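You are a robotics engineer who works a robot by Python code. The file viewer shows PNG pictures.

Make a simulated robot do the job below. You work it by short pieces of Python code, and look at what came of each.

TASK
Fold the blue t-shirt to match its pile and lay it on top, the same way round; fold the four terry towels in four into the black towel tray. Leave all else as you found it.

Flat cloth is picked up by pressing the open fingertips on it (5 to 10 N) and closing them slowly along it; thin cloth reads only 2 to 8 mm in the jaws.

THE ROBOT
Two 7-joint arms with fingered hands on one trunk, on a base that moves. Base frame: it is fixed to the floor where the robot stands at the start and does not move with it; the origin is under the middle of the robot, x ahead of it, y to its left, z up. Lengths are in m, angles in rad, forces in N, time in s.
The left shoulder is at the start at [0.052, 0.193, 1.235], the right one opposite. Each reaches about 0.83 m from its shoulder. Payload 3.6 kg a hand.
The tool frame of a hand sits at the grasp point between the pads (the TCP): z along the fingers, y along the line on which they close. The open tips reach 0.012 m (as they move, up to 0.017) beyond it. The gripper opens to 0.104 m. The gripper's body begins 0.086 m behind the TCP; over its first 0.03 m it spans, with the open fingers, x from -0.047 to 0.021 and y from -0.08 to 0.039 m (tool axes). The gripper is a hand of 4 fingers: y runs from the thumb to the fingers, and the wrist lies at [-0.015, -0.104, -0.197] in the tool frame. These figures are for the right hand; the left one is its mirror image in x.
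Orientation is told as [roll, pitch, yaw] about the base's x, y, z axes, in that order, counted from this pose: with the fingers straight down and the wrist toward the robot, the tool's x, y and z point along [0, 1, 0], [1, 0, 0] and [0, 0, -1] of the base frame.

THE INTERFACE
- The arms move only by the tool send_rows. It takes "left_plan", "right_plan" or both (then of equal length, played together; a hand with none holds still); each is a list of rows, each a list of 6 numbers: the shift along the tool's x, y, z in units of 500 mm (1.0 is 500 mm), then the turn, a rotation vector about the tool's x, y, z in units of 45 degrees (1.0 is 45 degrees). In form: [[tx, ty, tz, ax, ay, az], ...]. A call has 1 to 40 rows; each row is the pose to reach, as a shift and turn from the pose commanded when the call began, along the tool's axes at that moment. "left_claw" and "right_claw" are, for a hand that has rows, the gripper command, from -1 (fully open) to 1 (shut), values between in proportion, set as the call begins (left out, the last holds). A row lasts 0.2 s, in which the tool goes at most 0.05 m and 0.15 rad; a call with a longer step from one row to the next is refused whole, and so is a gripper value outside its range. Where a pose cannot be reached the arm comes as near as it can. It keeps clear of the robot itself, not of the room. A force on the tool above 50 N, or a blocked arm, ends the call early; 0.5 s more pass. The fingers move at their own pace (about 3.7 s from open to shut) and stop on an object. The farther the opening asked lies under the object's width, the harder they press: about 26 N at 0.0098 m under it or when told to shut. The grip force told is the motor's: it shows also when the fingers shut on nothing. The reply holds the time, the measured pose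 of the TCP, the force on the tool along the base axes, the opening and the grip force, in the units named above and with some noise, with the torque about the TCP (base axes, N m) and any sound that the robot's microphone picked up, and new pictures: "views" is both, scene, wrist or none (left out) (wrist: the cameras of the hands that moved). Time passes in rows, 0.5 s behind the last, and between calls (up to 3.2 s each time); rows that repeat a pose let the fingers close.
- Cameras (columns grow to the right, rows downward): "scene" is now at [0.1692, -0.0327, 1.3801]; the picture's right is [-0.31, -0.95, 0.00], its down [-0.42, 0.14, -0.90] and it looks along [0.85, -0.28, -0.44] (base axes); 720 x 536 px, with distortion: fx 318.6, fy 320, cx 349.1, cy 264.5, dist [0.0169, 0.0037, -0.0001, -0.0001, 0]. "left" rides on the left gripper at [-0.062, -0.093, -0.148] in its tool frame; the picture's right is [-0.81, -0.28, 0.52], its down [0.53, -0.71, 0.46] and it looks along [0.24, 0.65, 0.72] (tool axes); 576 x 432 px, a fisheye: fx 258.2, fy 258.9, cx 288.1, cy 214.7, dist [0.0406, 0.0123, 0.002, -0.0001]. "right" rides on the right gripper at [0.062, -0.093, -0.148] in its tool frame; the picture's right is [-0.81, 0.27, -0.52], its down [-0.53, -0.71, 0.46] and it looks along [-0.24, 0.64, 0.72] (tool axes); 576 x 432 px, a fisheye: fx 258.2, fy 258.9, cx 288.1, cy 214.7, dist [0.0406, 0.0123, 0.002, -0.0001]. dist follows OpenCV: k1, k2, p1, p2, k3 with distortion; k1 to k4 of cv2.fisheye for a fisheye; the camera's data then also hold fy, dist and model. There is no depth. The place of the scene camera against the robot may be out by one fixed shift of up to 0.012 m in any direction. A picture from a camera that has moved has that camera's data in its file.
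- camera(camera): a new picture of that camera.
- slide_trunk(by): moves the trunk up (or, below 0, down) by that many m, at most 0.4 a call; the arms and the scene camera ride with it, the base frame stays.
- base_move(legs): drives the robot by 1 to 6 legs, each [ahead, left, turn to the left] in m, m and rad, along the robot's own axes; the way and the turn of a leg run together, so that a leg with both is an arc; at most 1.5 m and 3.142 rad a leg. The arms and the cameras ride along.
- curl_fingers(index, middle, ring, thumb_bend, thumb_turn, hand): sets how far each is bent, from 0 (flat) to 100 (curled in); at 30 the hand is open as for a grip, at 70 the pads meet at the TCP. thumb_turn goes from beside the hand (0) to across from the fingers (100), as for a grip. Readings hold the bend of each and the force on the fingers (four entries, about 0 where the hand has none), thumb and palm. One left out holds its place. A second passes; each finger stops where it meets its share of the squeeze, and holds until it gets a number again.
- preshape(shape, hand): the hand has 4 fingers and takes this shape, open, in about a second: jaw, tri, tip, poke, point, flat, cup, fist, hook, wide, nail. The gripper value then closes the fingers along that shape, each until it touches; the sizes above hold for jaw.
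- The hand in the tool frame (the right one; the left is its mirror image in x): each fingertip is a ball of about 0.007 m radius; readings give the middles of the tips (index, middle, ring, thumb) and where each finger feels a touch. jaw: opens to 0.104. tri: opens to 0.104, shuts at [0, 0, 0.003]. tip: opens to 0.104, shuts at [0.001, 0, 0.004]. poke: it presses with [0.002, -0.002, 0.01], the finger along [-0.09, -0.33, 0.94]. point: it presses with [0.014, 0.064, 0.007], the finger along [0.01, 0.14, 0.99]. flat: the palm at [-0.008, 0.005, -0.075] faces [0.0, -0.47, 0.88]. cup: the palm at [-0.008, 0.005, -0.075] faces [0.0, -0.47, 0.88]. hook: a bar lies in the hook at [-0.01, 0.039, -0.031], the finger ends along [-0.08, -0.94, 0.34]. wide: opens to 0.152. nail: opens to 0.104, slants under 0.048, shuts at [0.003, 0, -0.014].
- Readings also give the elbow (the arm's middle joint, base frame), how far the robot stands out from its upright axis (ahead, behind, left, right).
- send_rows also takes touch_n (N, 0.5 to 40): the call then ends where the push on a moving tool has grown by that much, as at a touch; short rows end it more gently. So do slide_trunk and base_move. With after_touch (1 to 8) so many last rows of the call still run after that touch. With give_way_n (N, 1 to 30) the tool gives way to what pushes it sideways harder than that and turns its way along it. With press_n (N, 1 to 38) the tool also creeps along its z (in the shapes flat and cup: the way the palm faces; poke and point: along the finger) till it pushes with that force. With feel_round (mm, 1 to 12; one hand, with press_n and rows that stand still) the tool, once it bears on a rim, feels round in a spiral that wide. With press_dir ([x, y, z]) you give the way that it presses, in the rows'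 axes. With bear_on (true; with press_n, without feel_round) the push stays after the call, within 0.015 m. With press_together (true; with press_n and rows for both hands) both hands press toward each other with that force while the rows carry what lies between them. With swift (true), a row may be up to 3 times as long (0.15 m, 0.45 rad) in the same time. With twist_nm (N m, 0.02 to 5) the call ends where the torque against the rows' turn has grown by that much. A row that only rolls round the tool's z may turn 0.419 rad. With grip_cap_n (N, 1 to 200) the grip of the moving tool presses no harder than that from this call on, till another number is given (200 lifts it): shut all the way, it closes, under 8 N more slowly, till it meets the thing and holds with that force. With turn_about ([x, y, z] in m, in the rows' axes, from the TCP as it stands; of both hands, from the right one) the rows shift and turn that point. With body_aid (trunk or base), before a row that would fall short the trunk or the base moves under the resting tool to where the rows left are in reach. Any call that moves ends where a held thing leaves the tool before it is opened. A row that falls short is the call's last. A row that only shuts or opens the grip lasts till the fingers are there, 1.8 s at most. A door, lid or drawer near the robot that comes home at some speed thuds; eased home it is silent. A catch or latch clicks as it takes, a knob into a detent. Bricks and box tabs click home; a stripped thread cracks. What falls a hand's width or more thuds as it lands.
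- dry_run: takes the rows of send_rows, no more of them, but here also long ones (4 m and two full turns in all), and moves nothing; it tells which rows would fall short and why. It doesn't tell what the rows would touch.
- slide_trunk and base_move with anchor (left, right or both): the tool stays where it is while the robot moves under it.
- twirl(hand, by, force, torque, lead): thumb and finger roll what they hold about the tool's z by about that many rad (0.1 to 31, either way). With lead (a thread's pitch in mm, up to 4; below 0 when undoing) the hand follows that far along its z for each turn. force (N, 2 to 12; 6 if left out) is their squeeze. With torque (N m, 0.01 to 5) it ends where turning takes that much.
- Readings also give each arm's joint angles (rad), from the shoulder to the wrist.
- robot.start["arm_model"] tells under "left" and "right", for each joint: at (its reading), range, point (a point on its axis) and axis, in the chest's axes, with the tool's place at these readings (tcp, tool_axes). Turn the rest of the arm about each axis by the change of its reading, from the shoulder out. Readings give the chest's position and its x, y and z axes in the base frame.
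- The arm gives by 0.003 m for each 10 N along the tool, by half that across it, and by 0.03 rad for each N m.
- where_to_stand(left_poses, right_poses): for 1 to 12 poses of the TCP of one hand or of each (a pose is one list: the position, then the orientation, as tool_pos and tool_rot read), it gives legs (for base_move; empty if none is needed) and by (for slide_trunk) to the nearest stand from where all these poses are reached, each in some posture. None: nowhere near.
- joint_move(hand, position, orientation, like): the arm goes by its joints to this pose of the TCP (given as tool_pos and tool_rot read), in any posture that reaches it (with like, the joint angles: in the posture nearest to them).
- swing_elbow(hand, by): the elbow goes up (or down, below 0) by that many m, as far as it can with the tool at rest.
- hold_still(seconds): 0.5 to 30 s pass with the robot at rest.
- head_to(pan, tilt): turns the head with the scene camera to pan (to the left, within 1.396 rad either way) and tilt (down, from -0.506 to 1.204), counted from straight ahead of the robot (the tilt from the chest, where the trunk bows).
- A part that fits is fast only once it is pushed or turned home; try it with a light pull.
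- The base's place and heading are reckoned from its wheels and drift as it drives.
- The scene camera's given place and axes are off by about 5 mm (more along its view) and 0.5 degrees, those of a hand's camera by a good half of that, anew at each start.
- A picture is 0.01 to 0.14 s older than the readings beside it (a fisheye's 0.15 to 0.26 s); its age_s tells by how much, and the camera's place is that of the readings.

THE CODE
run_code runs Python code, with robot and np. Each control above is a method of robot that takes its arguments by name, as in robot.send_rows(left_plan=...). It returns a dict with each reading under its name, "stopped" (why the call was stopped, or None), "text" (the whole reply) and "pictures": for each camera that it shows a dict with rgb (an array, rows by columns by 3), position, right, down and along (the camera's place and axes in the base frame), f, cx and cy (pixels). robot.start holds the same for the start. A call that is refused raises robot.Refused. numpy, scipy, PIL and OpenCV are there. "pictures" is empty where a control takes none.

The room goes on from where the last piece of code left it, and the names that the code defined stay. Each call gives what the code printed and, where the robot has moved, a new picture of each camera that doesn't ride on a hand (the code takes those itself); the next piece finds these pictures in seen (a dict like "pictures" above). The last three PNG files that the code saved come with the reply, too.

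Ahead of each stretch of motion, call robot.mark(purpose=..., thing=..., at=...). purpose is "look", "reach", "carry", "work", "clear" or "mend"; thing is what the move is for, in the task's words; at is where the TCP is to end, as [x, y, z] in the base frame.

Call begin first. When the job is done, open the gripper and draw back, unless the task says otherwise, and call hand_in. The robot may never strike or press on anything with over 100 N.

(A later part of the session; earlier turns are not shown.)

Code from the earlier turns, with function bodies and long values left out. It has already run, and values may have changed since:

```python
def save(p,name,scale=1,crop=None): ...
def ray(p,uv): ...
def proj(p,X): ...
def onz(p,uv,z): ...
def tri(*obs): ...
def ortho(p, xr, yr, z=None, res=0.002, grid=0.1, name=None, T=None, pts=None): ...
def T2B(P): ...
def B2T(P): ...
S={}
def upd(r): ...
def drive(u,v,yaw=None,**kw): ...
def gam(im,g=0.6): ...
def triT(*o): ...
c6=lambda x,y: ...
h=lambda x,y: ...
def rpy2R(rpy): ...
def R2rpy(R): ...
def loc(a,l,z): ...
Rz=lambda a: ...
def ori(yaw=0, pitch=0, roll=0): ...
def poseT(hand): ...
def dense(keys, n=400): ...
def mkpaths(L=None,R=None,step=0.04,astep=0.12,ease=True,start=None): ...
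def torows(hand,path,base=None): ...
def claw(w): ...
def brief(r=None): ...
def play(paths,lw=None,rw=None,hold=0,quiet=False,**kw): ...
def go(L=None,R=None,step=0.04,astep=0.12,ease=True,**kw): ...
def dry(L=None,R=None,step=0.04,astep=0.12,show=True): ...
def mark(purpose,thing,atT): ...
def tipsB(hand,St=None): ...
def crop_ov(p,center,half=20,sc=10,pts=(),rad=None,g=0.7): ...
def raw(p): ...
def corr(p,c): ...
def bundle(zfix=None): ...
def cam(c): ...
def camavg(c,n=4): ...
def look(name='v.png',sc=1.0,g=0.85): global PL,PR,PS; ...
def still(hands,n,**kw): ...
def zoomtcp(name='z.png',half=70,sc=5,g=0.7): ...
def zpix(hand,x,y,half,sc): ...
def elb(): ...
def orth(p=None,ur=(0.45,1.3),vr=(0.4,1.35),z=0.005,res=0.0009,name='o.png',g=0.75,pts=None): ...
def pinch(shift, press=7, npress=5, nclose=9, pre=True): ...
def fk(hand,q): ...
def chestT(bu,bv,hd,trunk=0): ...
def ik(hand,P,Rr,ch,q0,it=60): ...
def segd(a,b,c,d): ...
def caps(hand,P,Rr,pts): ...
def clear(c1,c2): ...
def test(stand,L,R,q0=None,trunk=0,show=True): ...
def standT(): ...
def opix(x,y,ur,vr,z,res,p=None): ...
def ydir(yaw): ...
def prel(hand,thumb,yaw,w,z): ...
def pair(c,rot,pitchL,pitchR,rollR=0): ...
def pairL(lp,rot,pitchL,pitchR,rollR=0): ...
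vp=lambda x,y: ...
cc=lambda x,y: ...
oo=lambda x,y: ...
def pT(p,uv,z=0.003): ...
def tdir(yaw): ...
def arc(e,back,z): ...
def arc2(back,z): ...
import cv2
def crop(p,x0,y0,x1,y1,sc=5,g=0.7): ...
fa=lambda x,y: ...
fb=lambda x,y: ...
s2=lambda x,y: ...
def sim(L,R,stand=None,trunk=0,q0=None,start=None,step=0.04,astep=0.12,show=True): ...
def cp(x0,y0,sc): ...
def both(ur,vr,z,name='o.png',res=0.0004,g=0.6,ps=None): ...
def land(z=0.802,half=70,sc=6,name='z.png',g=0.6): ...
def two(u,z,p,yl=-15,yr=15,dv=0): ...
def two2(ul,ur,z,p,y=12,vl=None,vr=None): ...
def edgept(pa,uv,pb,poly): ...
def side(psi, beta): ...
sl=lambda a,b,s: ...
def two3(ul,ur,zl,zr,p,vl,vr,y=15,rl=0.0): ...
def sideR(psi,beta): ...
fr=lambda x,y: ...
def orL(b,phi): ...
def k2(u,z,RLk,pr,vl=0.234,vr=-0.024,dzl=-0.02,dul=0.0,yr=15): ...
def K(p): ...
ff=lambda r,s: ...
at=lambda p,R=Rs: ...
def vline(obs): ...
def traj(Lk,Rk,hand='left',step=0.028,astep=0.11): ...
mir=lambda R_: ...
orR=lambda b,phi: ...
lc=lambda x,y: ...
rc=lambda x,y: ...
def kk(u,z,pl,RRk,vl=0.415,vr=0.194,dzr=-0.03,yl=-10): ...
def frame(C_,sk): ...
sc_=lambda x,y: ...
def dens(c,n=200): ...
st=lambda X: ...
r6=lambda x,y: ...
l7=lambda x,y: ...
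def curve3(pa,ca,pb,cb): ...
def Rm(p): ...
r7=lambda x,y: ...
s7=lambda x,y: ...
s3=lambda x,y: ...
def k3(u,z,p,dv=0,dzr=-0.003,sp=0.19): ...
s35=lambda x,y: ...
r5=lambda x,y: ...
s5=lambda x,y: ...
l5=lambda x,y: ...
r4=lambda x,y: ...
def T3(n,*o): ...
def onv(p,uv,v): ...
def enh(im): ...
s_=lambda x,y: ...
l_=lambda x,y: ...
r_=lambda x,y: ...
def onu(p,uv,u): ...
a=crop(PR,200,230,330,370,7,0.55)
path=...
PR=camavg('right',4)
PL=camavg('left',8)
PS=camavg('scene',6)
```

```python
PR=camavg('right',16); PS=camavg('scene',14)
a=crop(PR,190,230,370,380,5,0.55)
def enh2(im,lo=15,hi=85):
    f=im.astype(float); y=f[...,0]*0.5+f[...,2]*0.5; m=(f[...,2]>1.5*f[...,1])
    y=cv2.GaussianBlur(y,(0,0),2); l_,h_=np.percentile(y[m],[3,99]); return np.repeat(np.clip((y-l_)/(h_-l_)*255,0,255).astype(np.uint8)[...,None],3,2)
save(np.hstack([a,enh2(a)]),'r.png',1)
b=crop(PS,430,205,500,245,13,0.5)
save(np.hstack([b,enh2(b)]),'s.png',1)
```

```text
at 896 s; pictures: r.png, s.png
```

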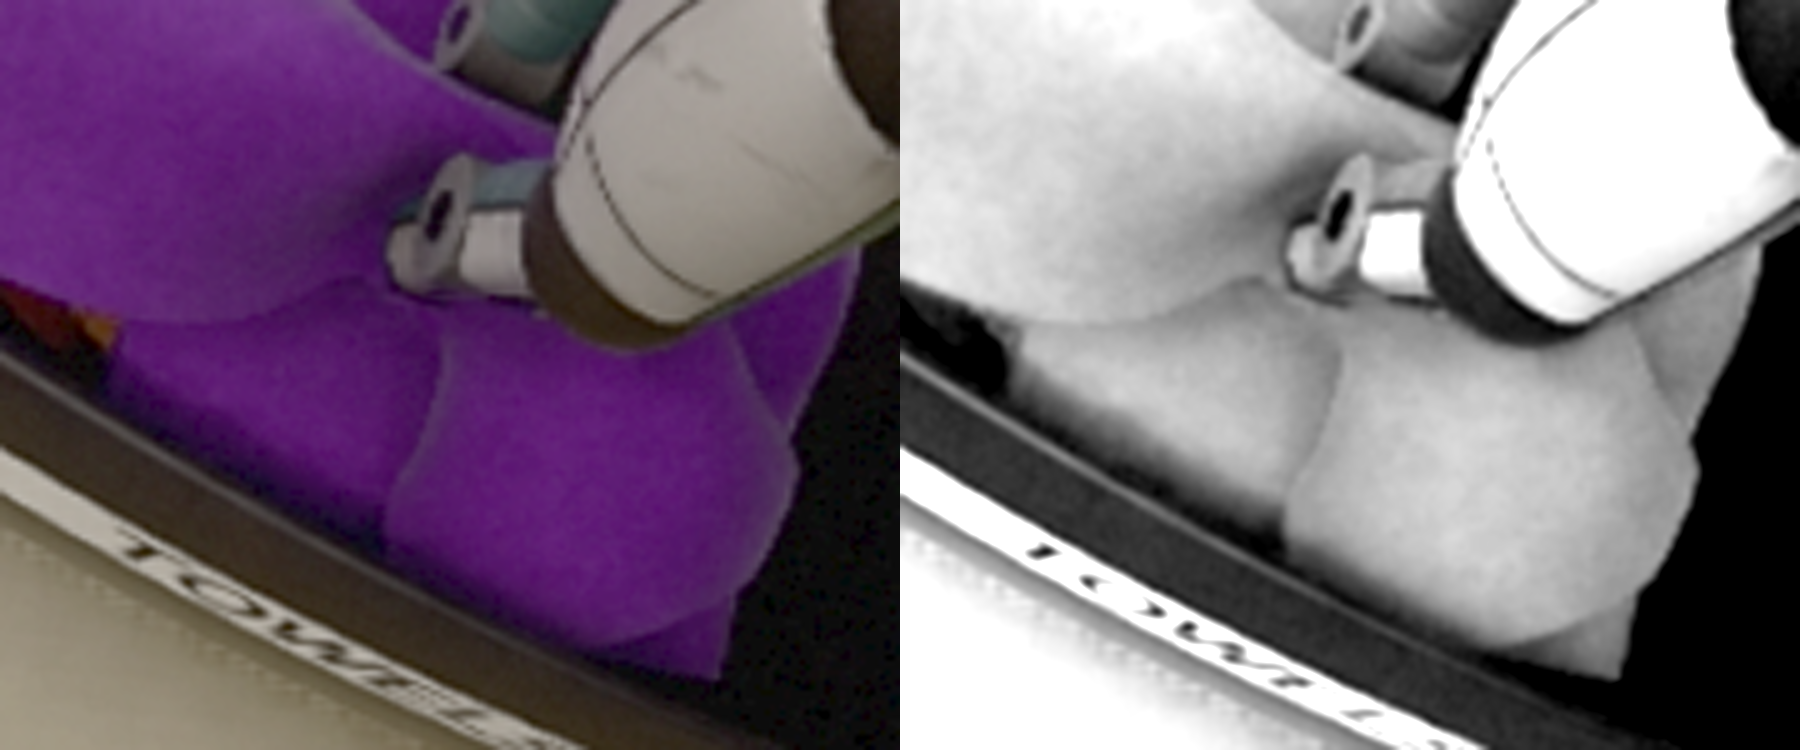

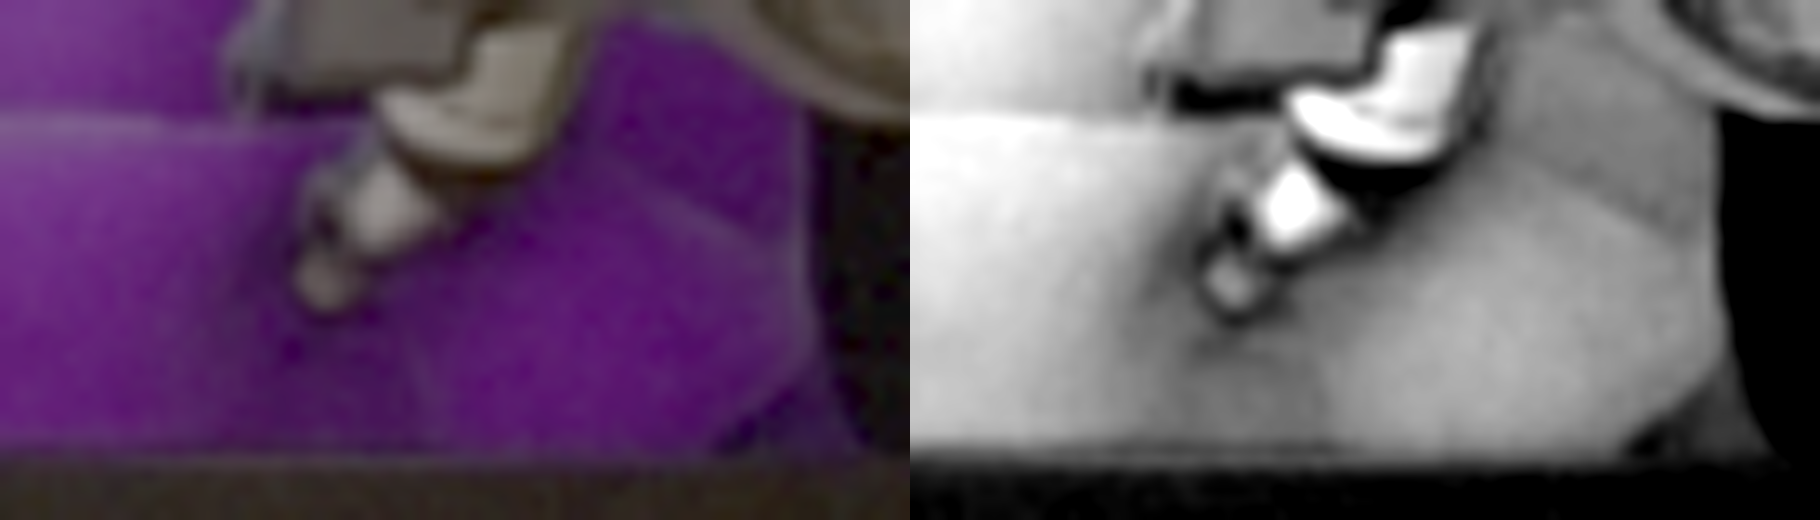

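```python
mark('mend','purple towel',(0.927,0.008,0.849))
r=go(R=[((0.927,0.009,0.849),ori(0.04,-0.09))],step=0.002,astep=0.06,ease=False)
print(np.round(B2T(tipsB('right')),3))
r=upd(robot.curl_fingers(index=33,middle=33,ring=33,hand='right')); brief(r)
print(np.round(B2T(tipsB('right')),3), S['right_bend'])
PR=camavg('right',4); PL=camavg('left',8); PS=camavg('scene',6)
save(crop(PL,365,75,445,150,13,0.5),'l.png',1)
save(crop(PS,400,175,510,250,10,0.5),'s.png',1)
save(crop(PR,120,120,380,400,4,0.5),'r.png',1)
```

```text
stopped: None | t 897.1 | []
  left T [0.8165 0.4752 1.0191] rpy [ 0.   -0.31 -0.7 ] F [0.5, -0.2, 0.7] w 0.041 g 0.1 ff [0.0, 0.0, 0.1, 0.0, 0.0, 0.0]
  right T [0.9271 0.0087 0.8503] rpy [ 0.   -0.09  0.04] F [-0.9, 0.1, 5.2] w 0.0 g 26.4 ff [0.1, 0.0, 0.0, 0.0, 0.1, 0.0]
[[ 0.933  0.016  0.846]
 [ 0.935 -0.001  0.845]
 [ 0.929 -0.02   0.849]
 [ 0.914  0.01   0.846]]
stopped: None | t 898.4 | []
  left T [0.8167 0.4751 1.0191] rpy [ 0.   -0.31 -0.7 ] F [0.4, -0.2, 0.6] w 0.041 g 0.1 ff [0.1, 0.0, 0.0, 0.0, 0.0, 0.0]
  right T [0.9271 0.0077 0.8481] rpy [ 0.   -0.09  0.04] F [-0.2, -0.1, 1.2] w 0.0176 g 0.1 ff [0.0, 0.0, 0.0, 0.0, 0.0, 0.0]
[[ 0.977  0.016  0.848]
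 [ 0.975 -0.002  0.847]
 [ 0.968 -0.018  0.847]
 [ 0.949  0.013  0.863]] [35.0, 39.0, 44.0, 84.0, 100.0]
at 899 s; pictures: scene, l.png, s.png, r.png
```

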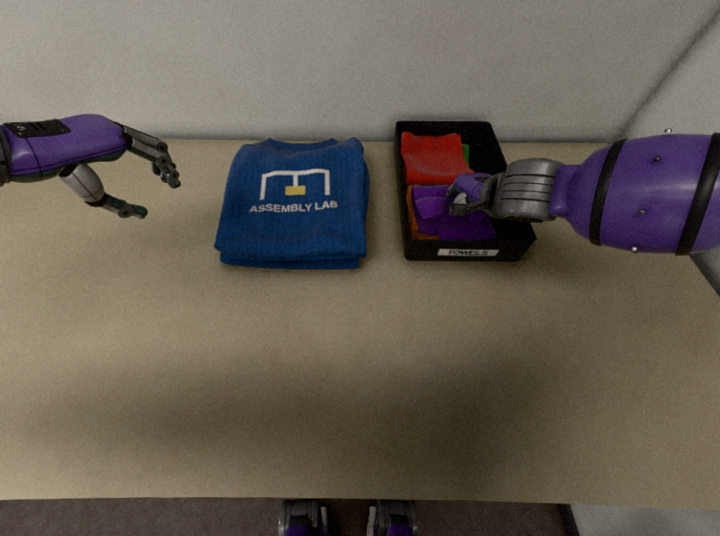

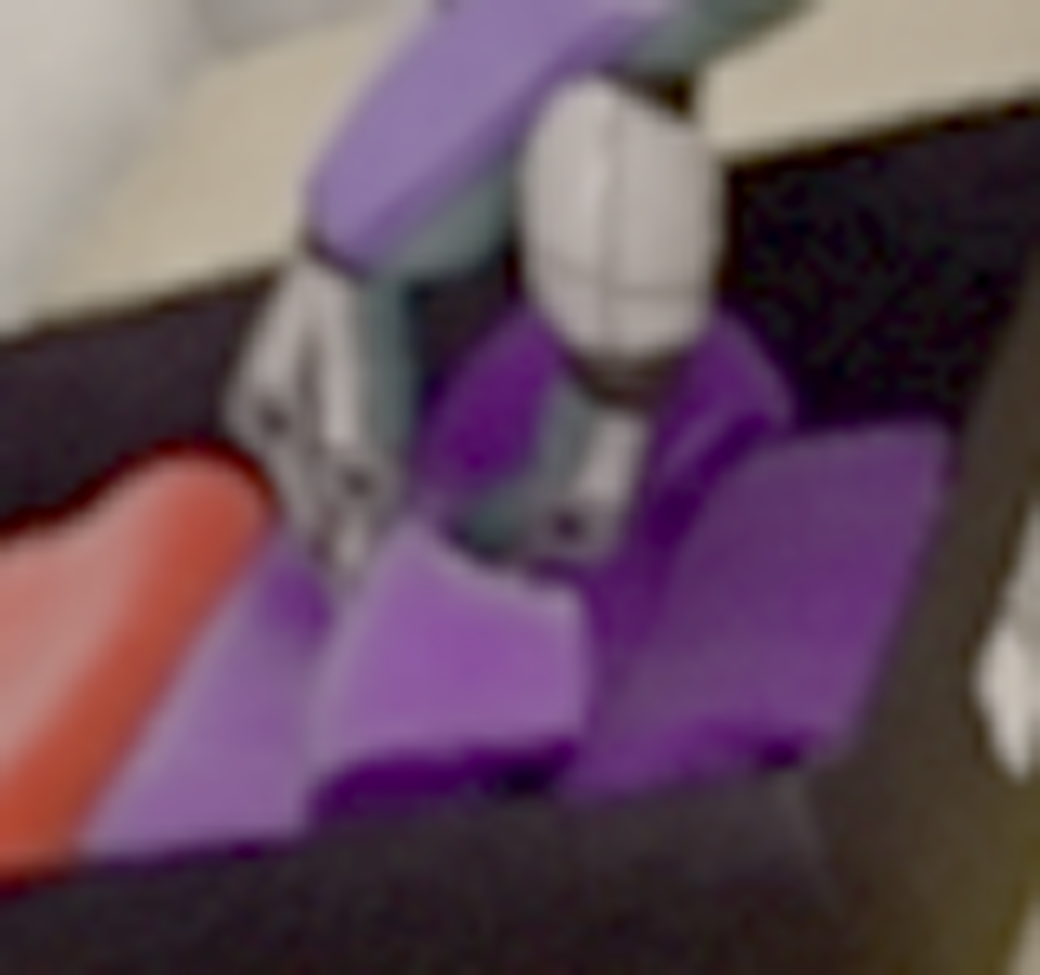

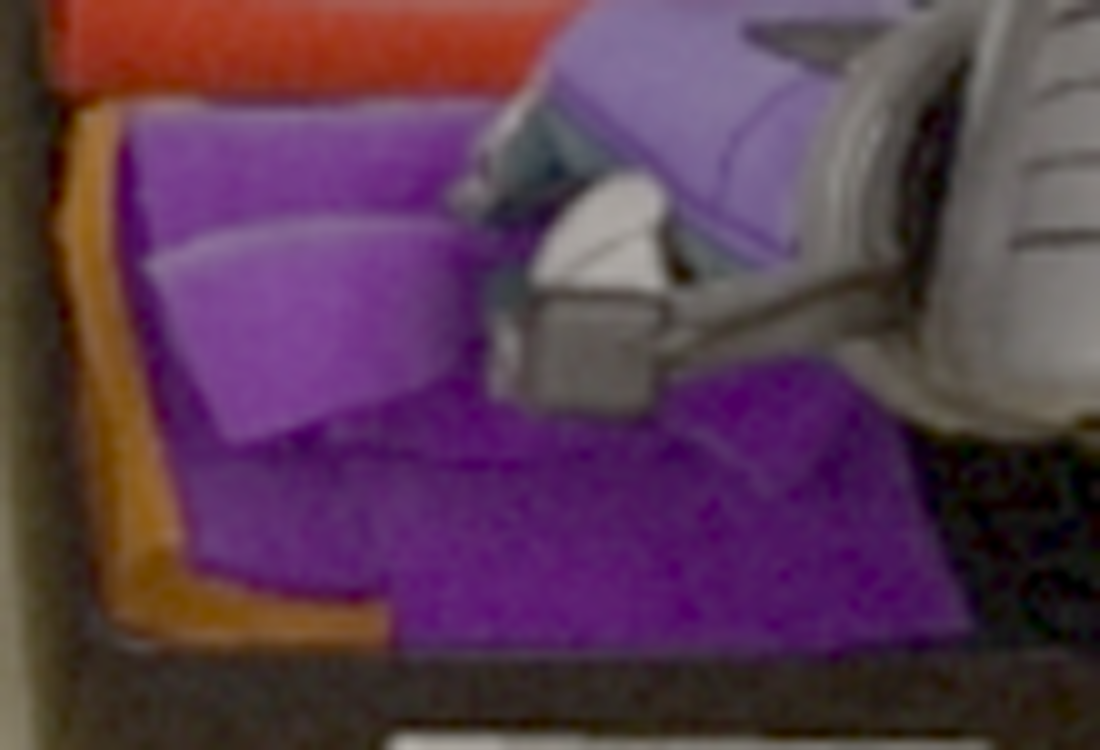

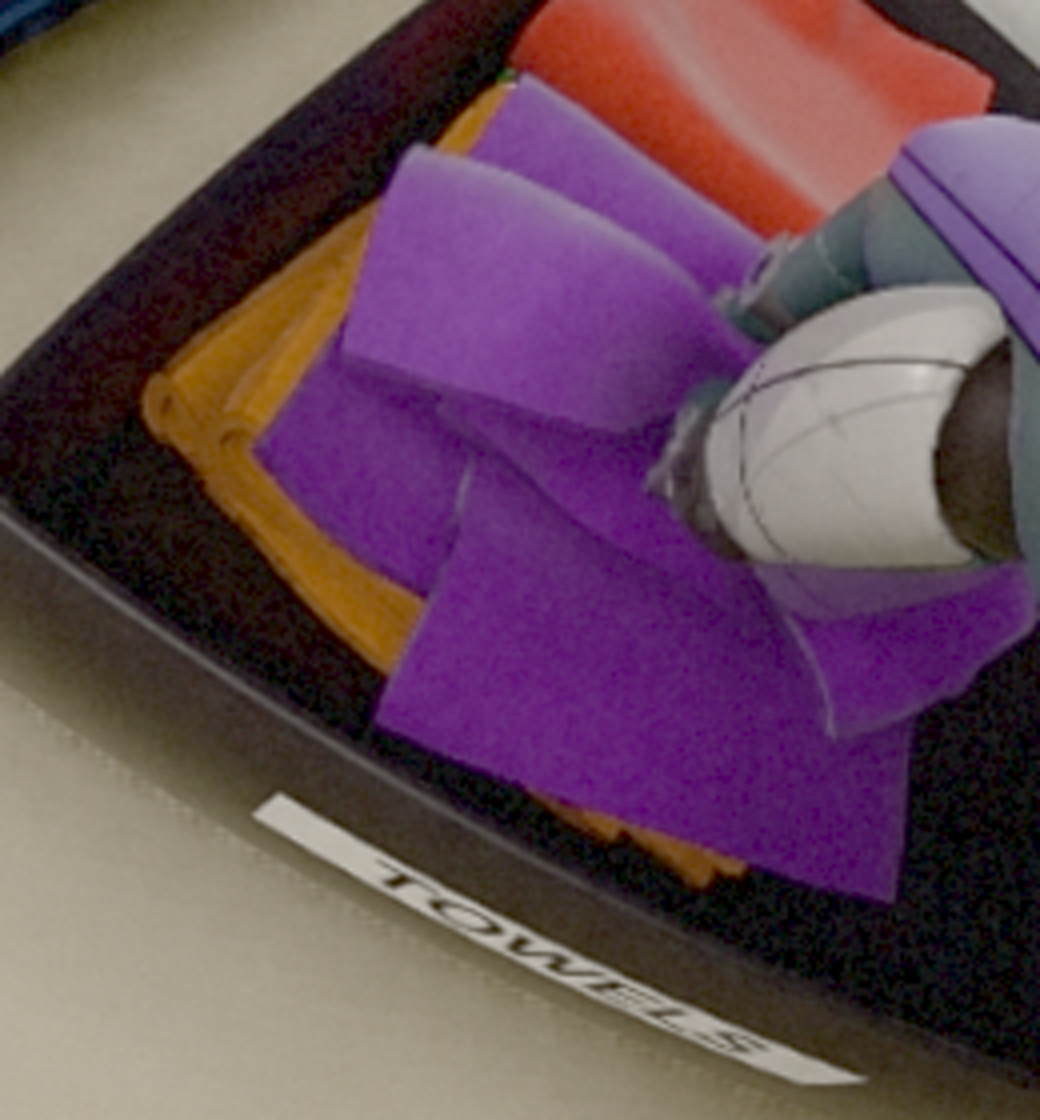

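```python
PR=camavg('right',8); PL=camavg('left',10); PS=camavg('scene',8)
rr=robot.camera(camera='right'); print({k:v for k,v in rr.items() if k.startswith('right_') and ('bend' in k or 'tips' in k or 'force' in k or 'width' in k)})
save(crop(PL,355,75,445,150,12,0.5),'l.png',1)
save(crop(PS,390,125,520,255,8,0.5),'s.png',1)
a=crop(PR,140,110,400,370,3.6,0.5)
save(np.hstack([a,enh2(a)]),'r.png',1)
```

```text
{}
at 899 s; pictures: l.png, s.png, r.png
```

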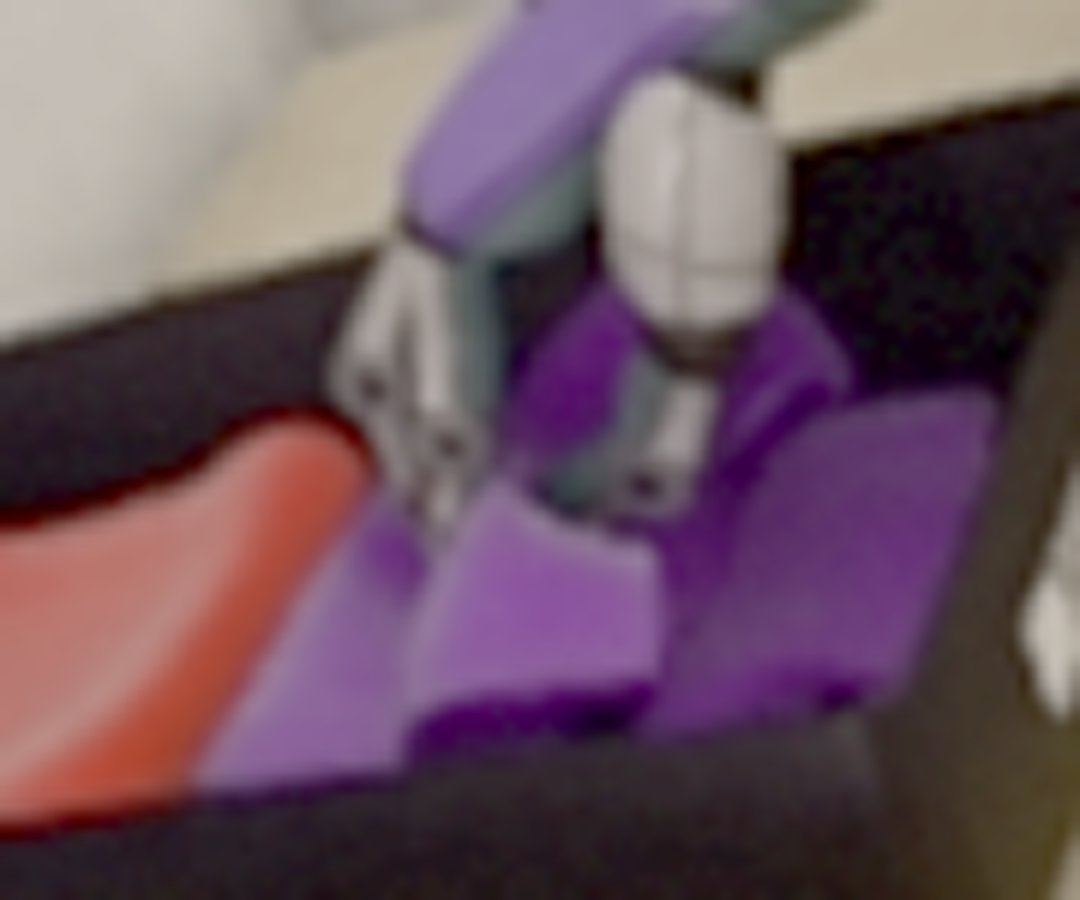

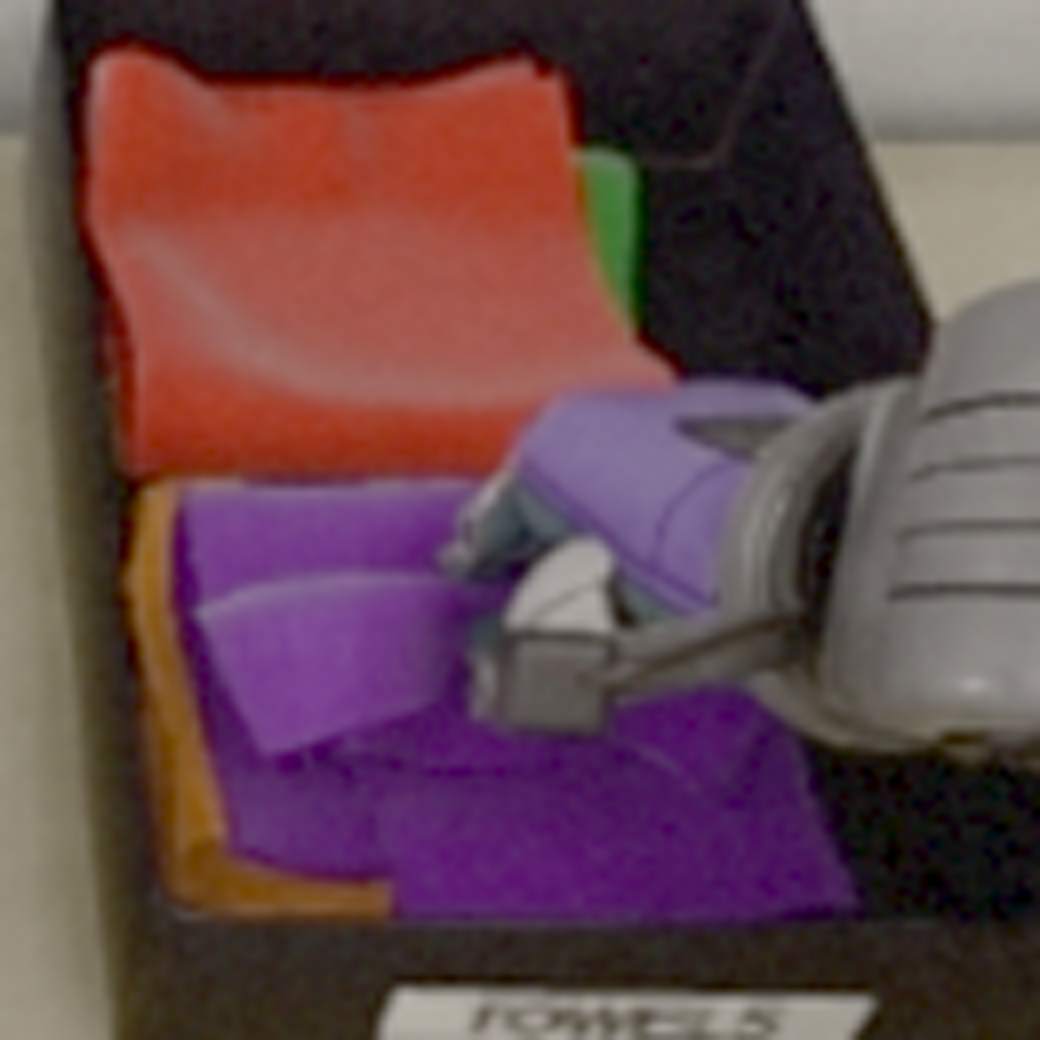

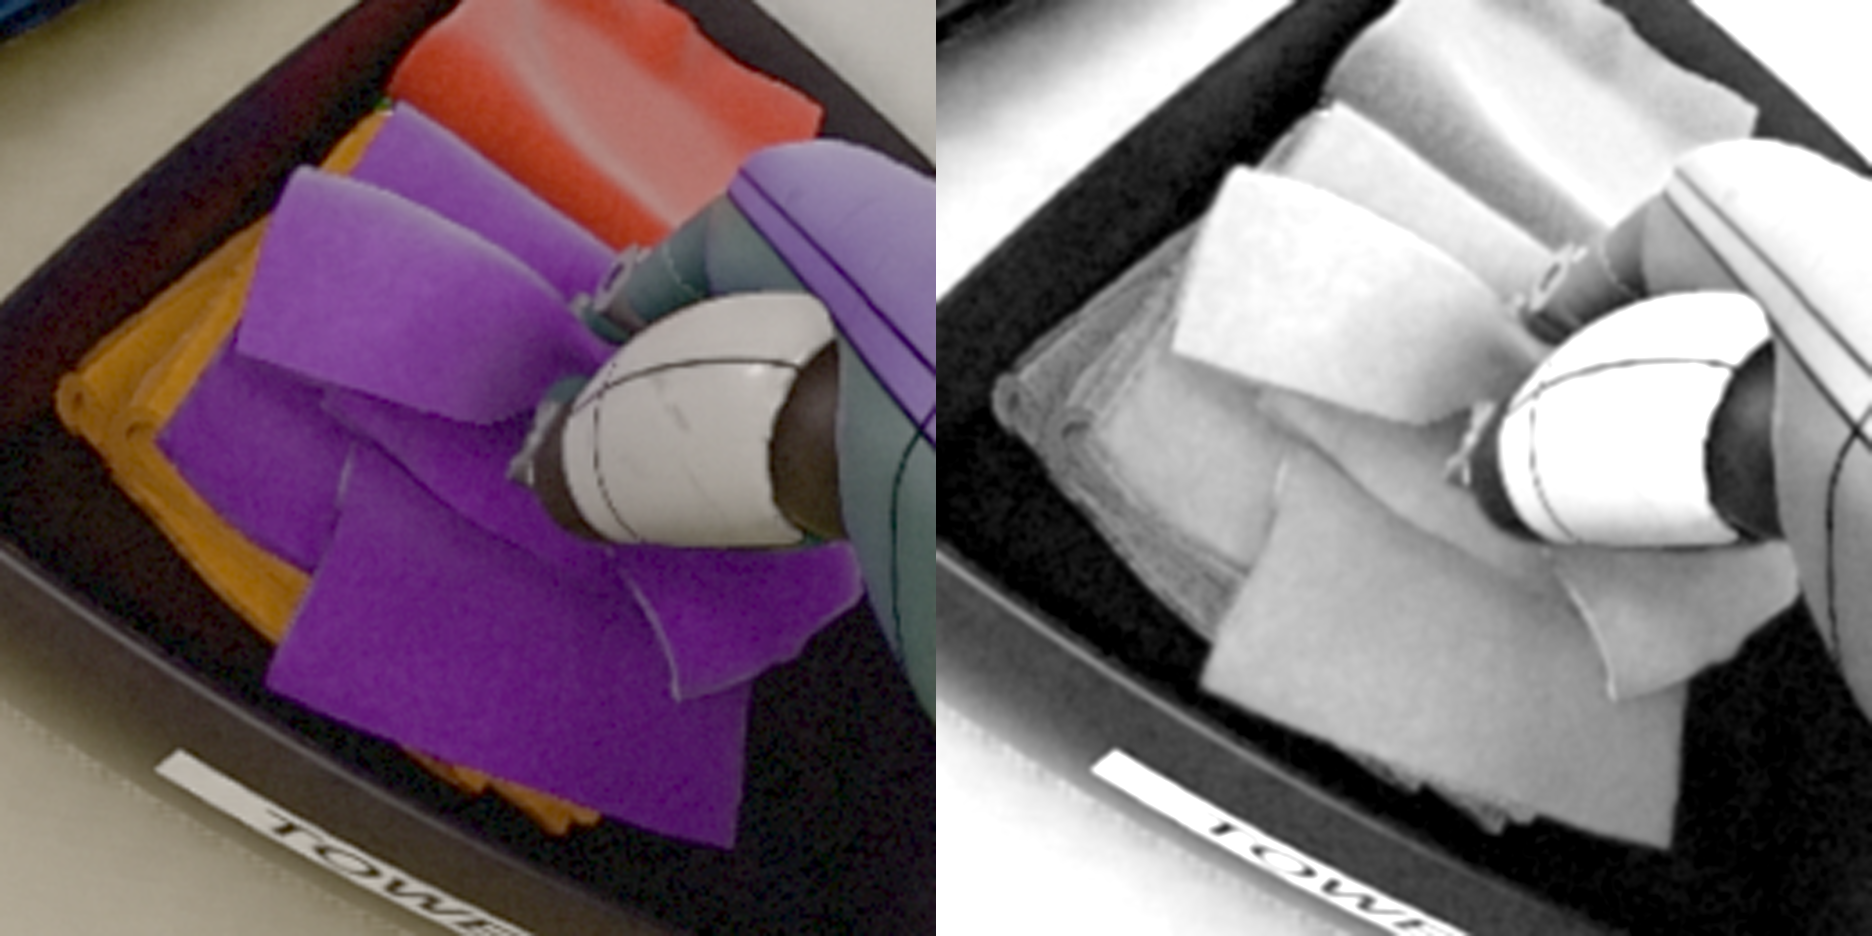

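```python
rr=robot.dry_run(right_plan=[[0.]*6]); print(rr['text'][:900])
s_=lambda x,y:(390+(x+.5)/8-.5,125+(y+.5)/8-.5); r_=lambda x,y:(140+(x+.5)/3.6-.5,110+(y+.5)/3.6-.5); l_=lambda x,y:(355+(x+.5)/12-.5,75+(y+.5)/12-.5)
T3('L4 left',(PS,s_(272,757)),(PR,r_(237,350)),(PL,l_(657,680)))
T3('L4 right',(PS,s_(733,797)),(PR,r_(677,697)),(PL,l_(852,385)))
T3('L3 left',(PS,s_(330,738)),(PR,r_(325,402)))
T3('ridge left',(PS,s_(200,610)),(PR,r_(300,168)),(PL,l_(415,715)))
T3('fold left',(PS,s_(180,490)),(PR,r_(398,103)),(PL,l_(195,780)))
T3('L1',(PS,s_(232,845)),(PR,r_(160,440)))
T3('R corner',(PS,s_(860,905)),(PR,r_(733,848)),(PL,l_(1000,400)))
T3('orange corner',(PS,s_(170,885)),(PR,r_(62,400)))
print('L2',np.round(pT(PR,r_(268,685),0.035),3))
for q in [(355,425),(430,490),(520,540),(600,580)]: print('L3 edge',np.round(pT(PR,r_(*q),0.041),3))
T3('red near-left',(PS,s_(135,470)),(PR,r_(388,88)))
T3('red near-right top',(PS,s_(670,365)),(PL,l_(310,412)))
```

```text
every row is in reach
right fingertips at the last pose, as now bent (base frame): [[0.942, 0.281, 0.848], [0.947, 0.264, 0.848], [0.951, 0.249, 0.852], [0.913, 0.27, 0.865]]
L4 left [0.918 0.076 0.86 ] 1.2
L4 right [ 0.913 -0.035  0.85 ] 4.3
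L3 left [0.92  0.06  0.861] 2.3
ridge left [0.96  0.089 0.867] 0.7
fold left [1.015 0.085 0.856] 1.3
L1 [0.909 0.081 0.837] 0.6
R corner [ 0.902 -0.077  0.821] 0.9
orange corner [0.902 0.098 0.835] 4.5
L2 [0.881 0.041 0.834]
L3 edge [0.935 0.051 0.84 ]
L3 edge [0.932 0.031 0.84 ]
L3 edge [0.934 0.009 0.84 ]
L3 edge [ 0.936 -0.012  0.84 ]
red near-left [1.041 0.091 0.839] 0.2
red near-right top [ 1.042 -0.045  0.867] 2.0
at 899 s; pictures: scene
```

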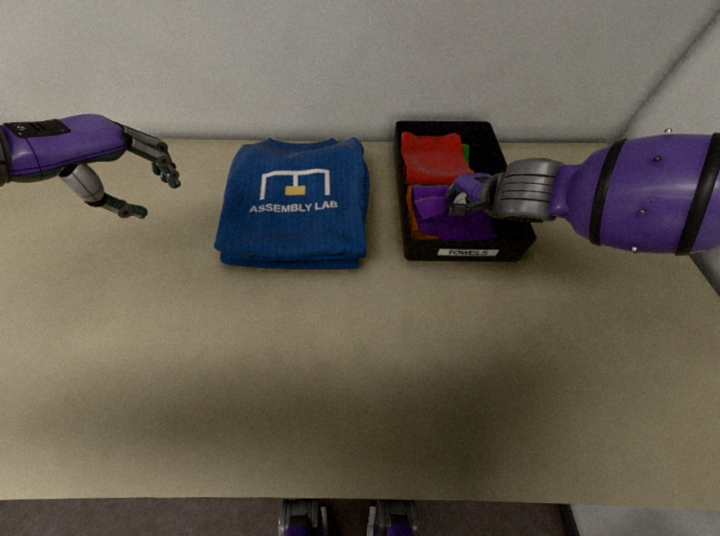

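```python
mark('mend','purple towel',(0.948,0.008,0.864))
r=go(R=[((0.931,0.008,0.859),ori(0.04,-0.05)),((0.948,0.008,0.864),ori(0.04,0.0))],step=0.004,rw=0.06)
print(np.round(B2T(tipsB('right')),3), S['right_bend'],S['right_shape'])
PR=camavg('right',6); PL=camavg('left',10); PS=camavg('scene',8)
save(crop(PL,355,75,445,150,12,0.5),'l.png',1)
save(crop(PS,390,125,520,255,8,0.5),'s.png',1)
a=crop(PR,140,110,400,370,3.6,0.5)
save(np.hstack([a,enh2(a)]),'r.png',1)
```

```text
stopped: None | t 900.9 | []
  left T [0.8169 0.475  1.019 ] rpy [ 0.   -0.31 -0.7 ] F [0.4, -0.4, 0.6] w 0.041 g 0.2 ff [0.0, 0.1, 0.1, 0.0, 0.0, 0.0]
  right T [0.9482 0.0088 0.8633] rpy [ 0.   -0.    0.04] F [0.2, 0.2, 0.0] w 0.059 g 0.1 ff [0.0, 0.1, 0.0, 0.1, 0.1, 0.0]
[[ 0.985  0.017  0.859]
 [ 0.986 -0.     0.859]
 [ 0.987 -0.018  0.864]
 [ 0.911  0.008  0.86 ]] [47.0, 47.0, 47.0, 47.0, 100.0] jaw
at 901 s; pictures: scene, l.png, s.png, r.png
```

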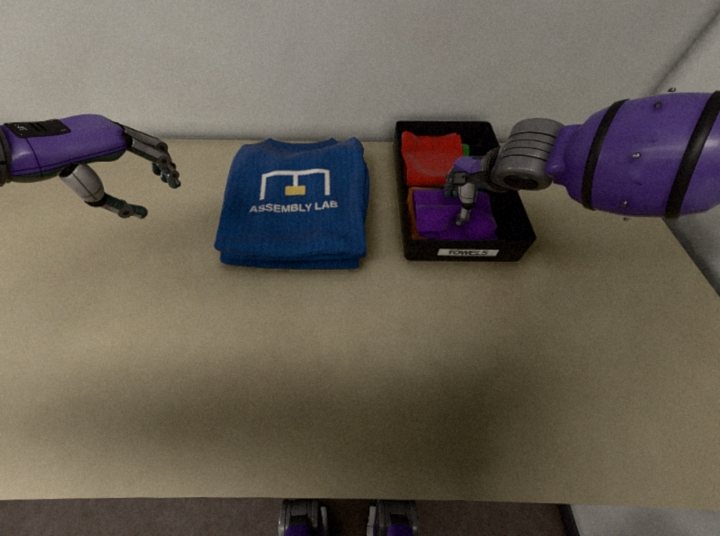

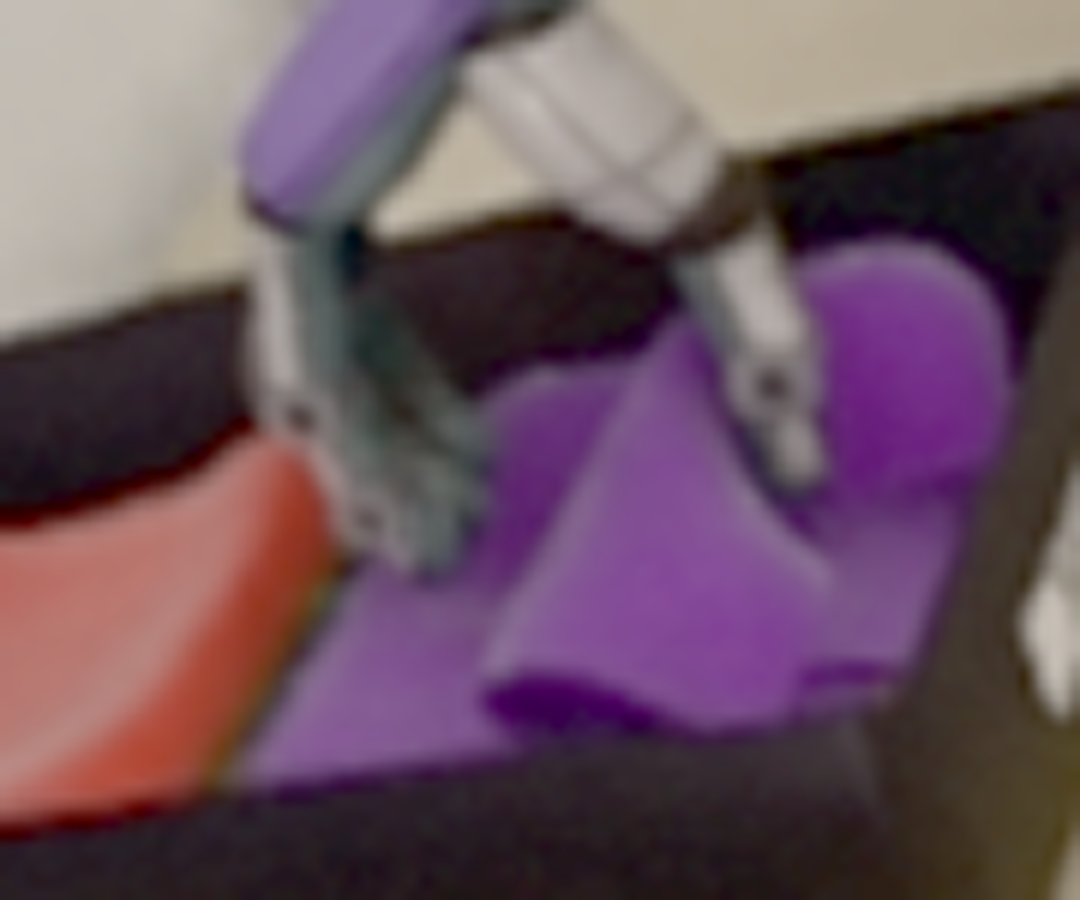

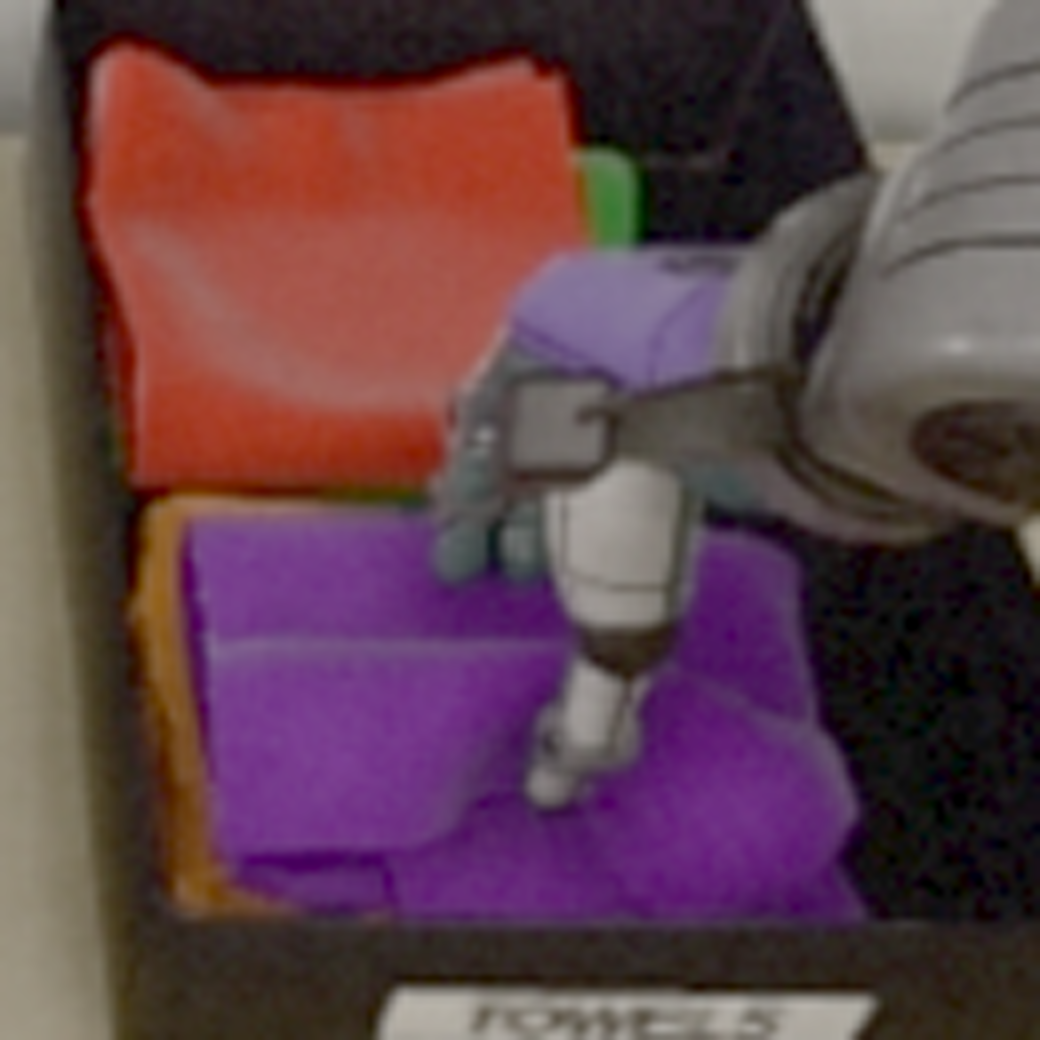

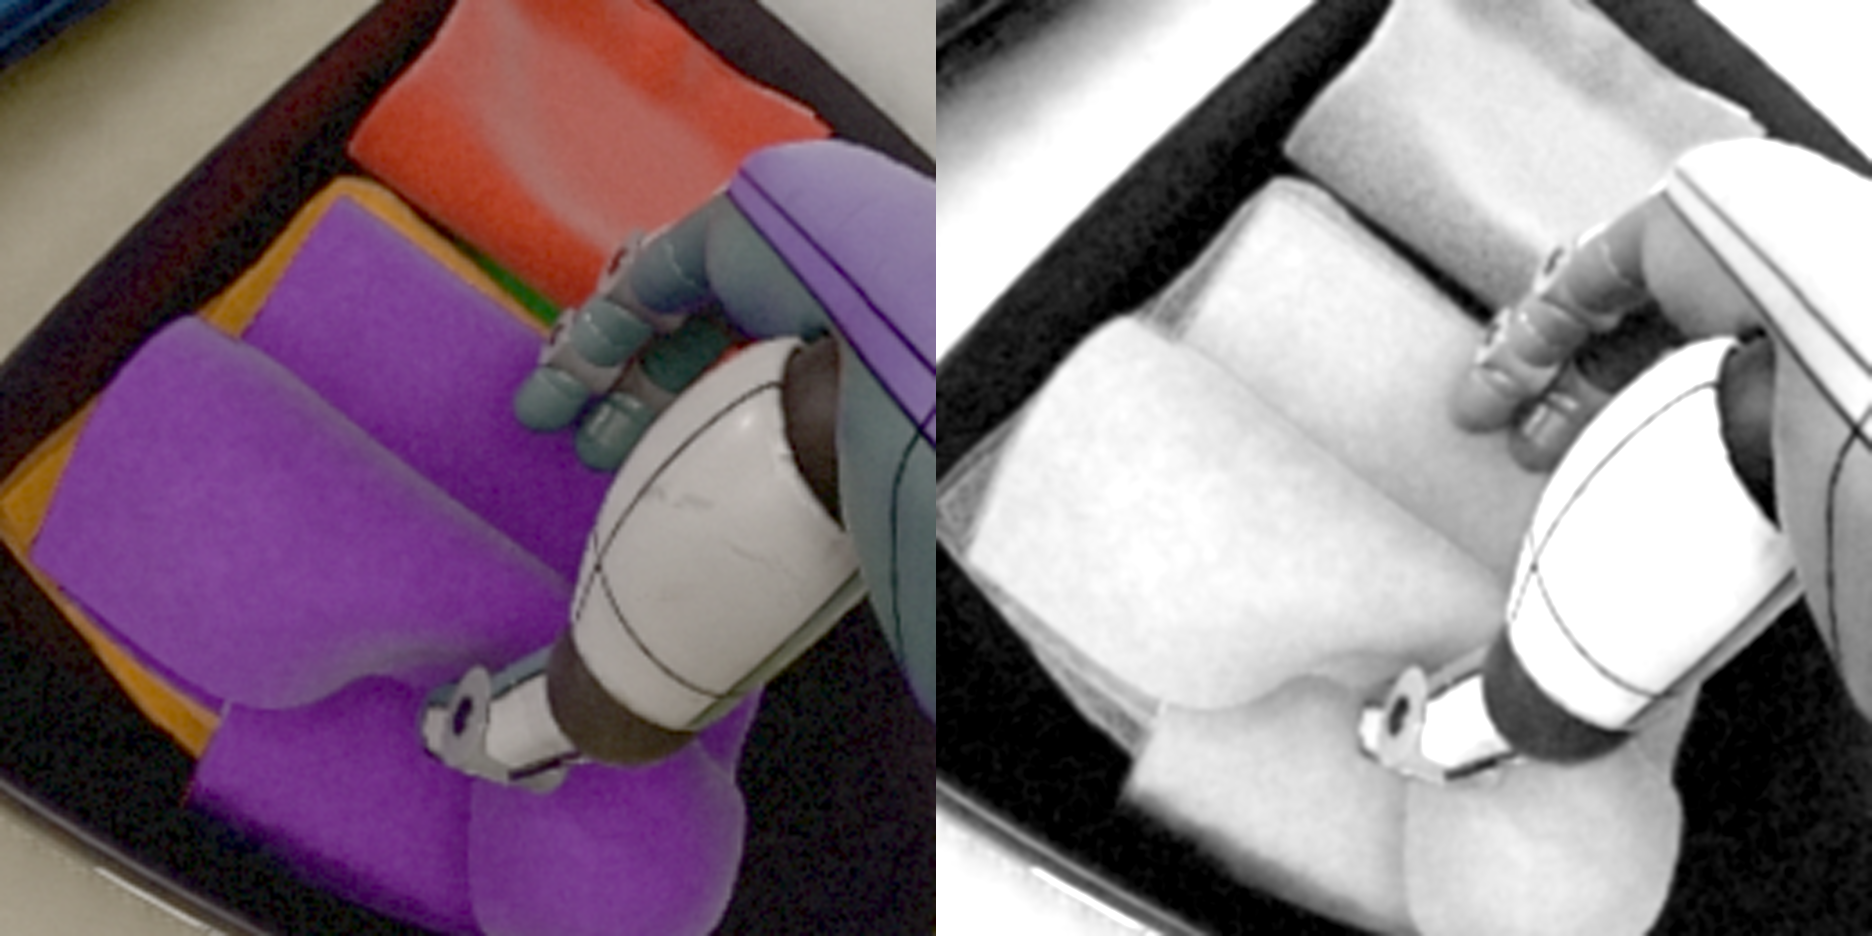

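```python
mark('mend','purple towel',(0.926,0.006,0.8553))
r=go(R=[((0.930,0.007,0.865),ori(0.02,0.0)),((0.926,0.006,0.861),ori(0.02,0.0)),((0.926,0.006,0.8553),ori(0.02,0.0))],step=0.007)
print(np.round(B2T(tipsB('right')),3))
P1=(camavg('left',3),camavg('right',2))
mark('mend','purple towel',(0.952,0.006,0.86))
us=np.linspace(0.926,0.952,10)[1:]; zs=[0.8553,0.8553,0.8555,0.856,0.8565,0.857,0.858,0.859,0.8595]
r=play({'right':[(np.array((u_,0.006,z_)),ori(0.02,0.0)) for u_,z_ in zip(us,zs)]},rw=0.104)
print(np.round(B2T(tipsB('right')),3))
PR=camavg('right',6); PL=camavg('left',10); PS=camavg('scene',8)
save(np.hstack([crop(P1[0],355,75,445,150,9,0.5),crop(PL,355,75,445,150,9,0.5)]),'l.png',1)
save(crop(PS,390,125,520,255,8,0.5),'s.png',1)
save(np.hstack([crop(P1[1],120,110,400,410,3.2,0.5),crop(PR,120,110,400,410,3.2,0.5)]),'r.png',1)
```

```text
stopped: None | t 902.6 | []
  left T [0.8169 0.475  1.019 ] rpy [ 0.   -0.31 -0.7 ] F [0.4, -0.3, 0.8] w 0.041 g 0.1 ff [0.1, 0.1, 0.0, 0.1, 0.0, 0.0]
  right T [0.9263 0.0056 0.8554] rpy [0.   0.   0.02] F [0.4, 0.5, 0.5] w 0.059 g 0.0 ff [0.1, 0.0, 0.0, 0.0, 0.1, 0.1]
[[ 0.963  0.013  0.851]
 [ 0.964 -0.004  0.851]
 [ 0.964 -0.022  0.856]
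 [ 0.889  0.005  0.852]]
stopped: None | t 904.7 | []
  left T [0.8169 0.475  1.019 ] rpy [ 0.   -0.31 -0.7 ] F [0.5, -0.1, 0.8] w 0.041 g 0.0 ff [0.1, 0.1, 0.0, 0.0, 0.1, 0.0]
  right T [0.9519 0.0064 0.8597] rpy [0.   0.   0.01] F [0.1, 0.3, 0.1] w 0.095 g 0.0 ff [0.0, 0.0, 0.0, 0.0, 0.0, 0.0]
[[ 1.009  0.013  0.856]
 [ 1.012 -0.003  0.856]
 [ 1.012 -0.02   0.859]
 [ 0.893  0.006  0.859]]
at 914 s; pictures: scene, l.png, s.png, r.png
```

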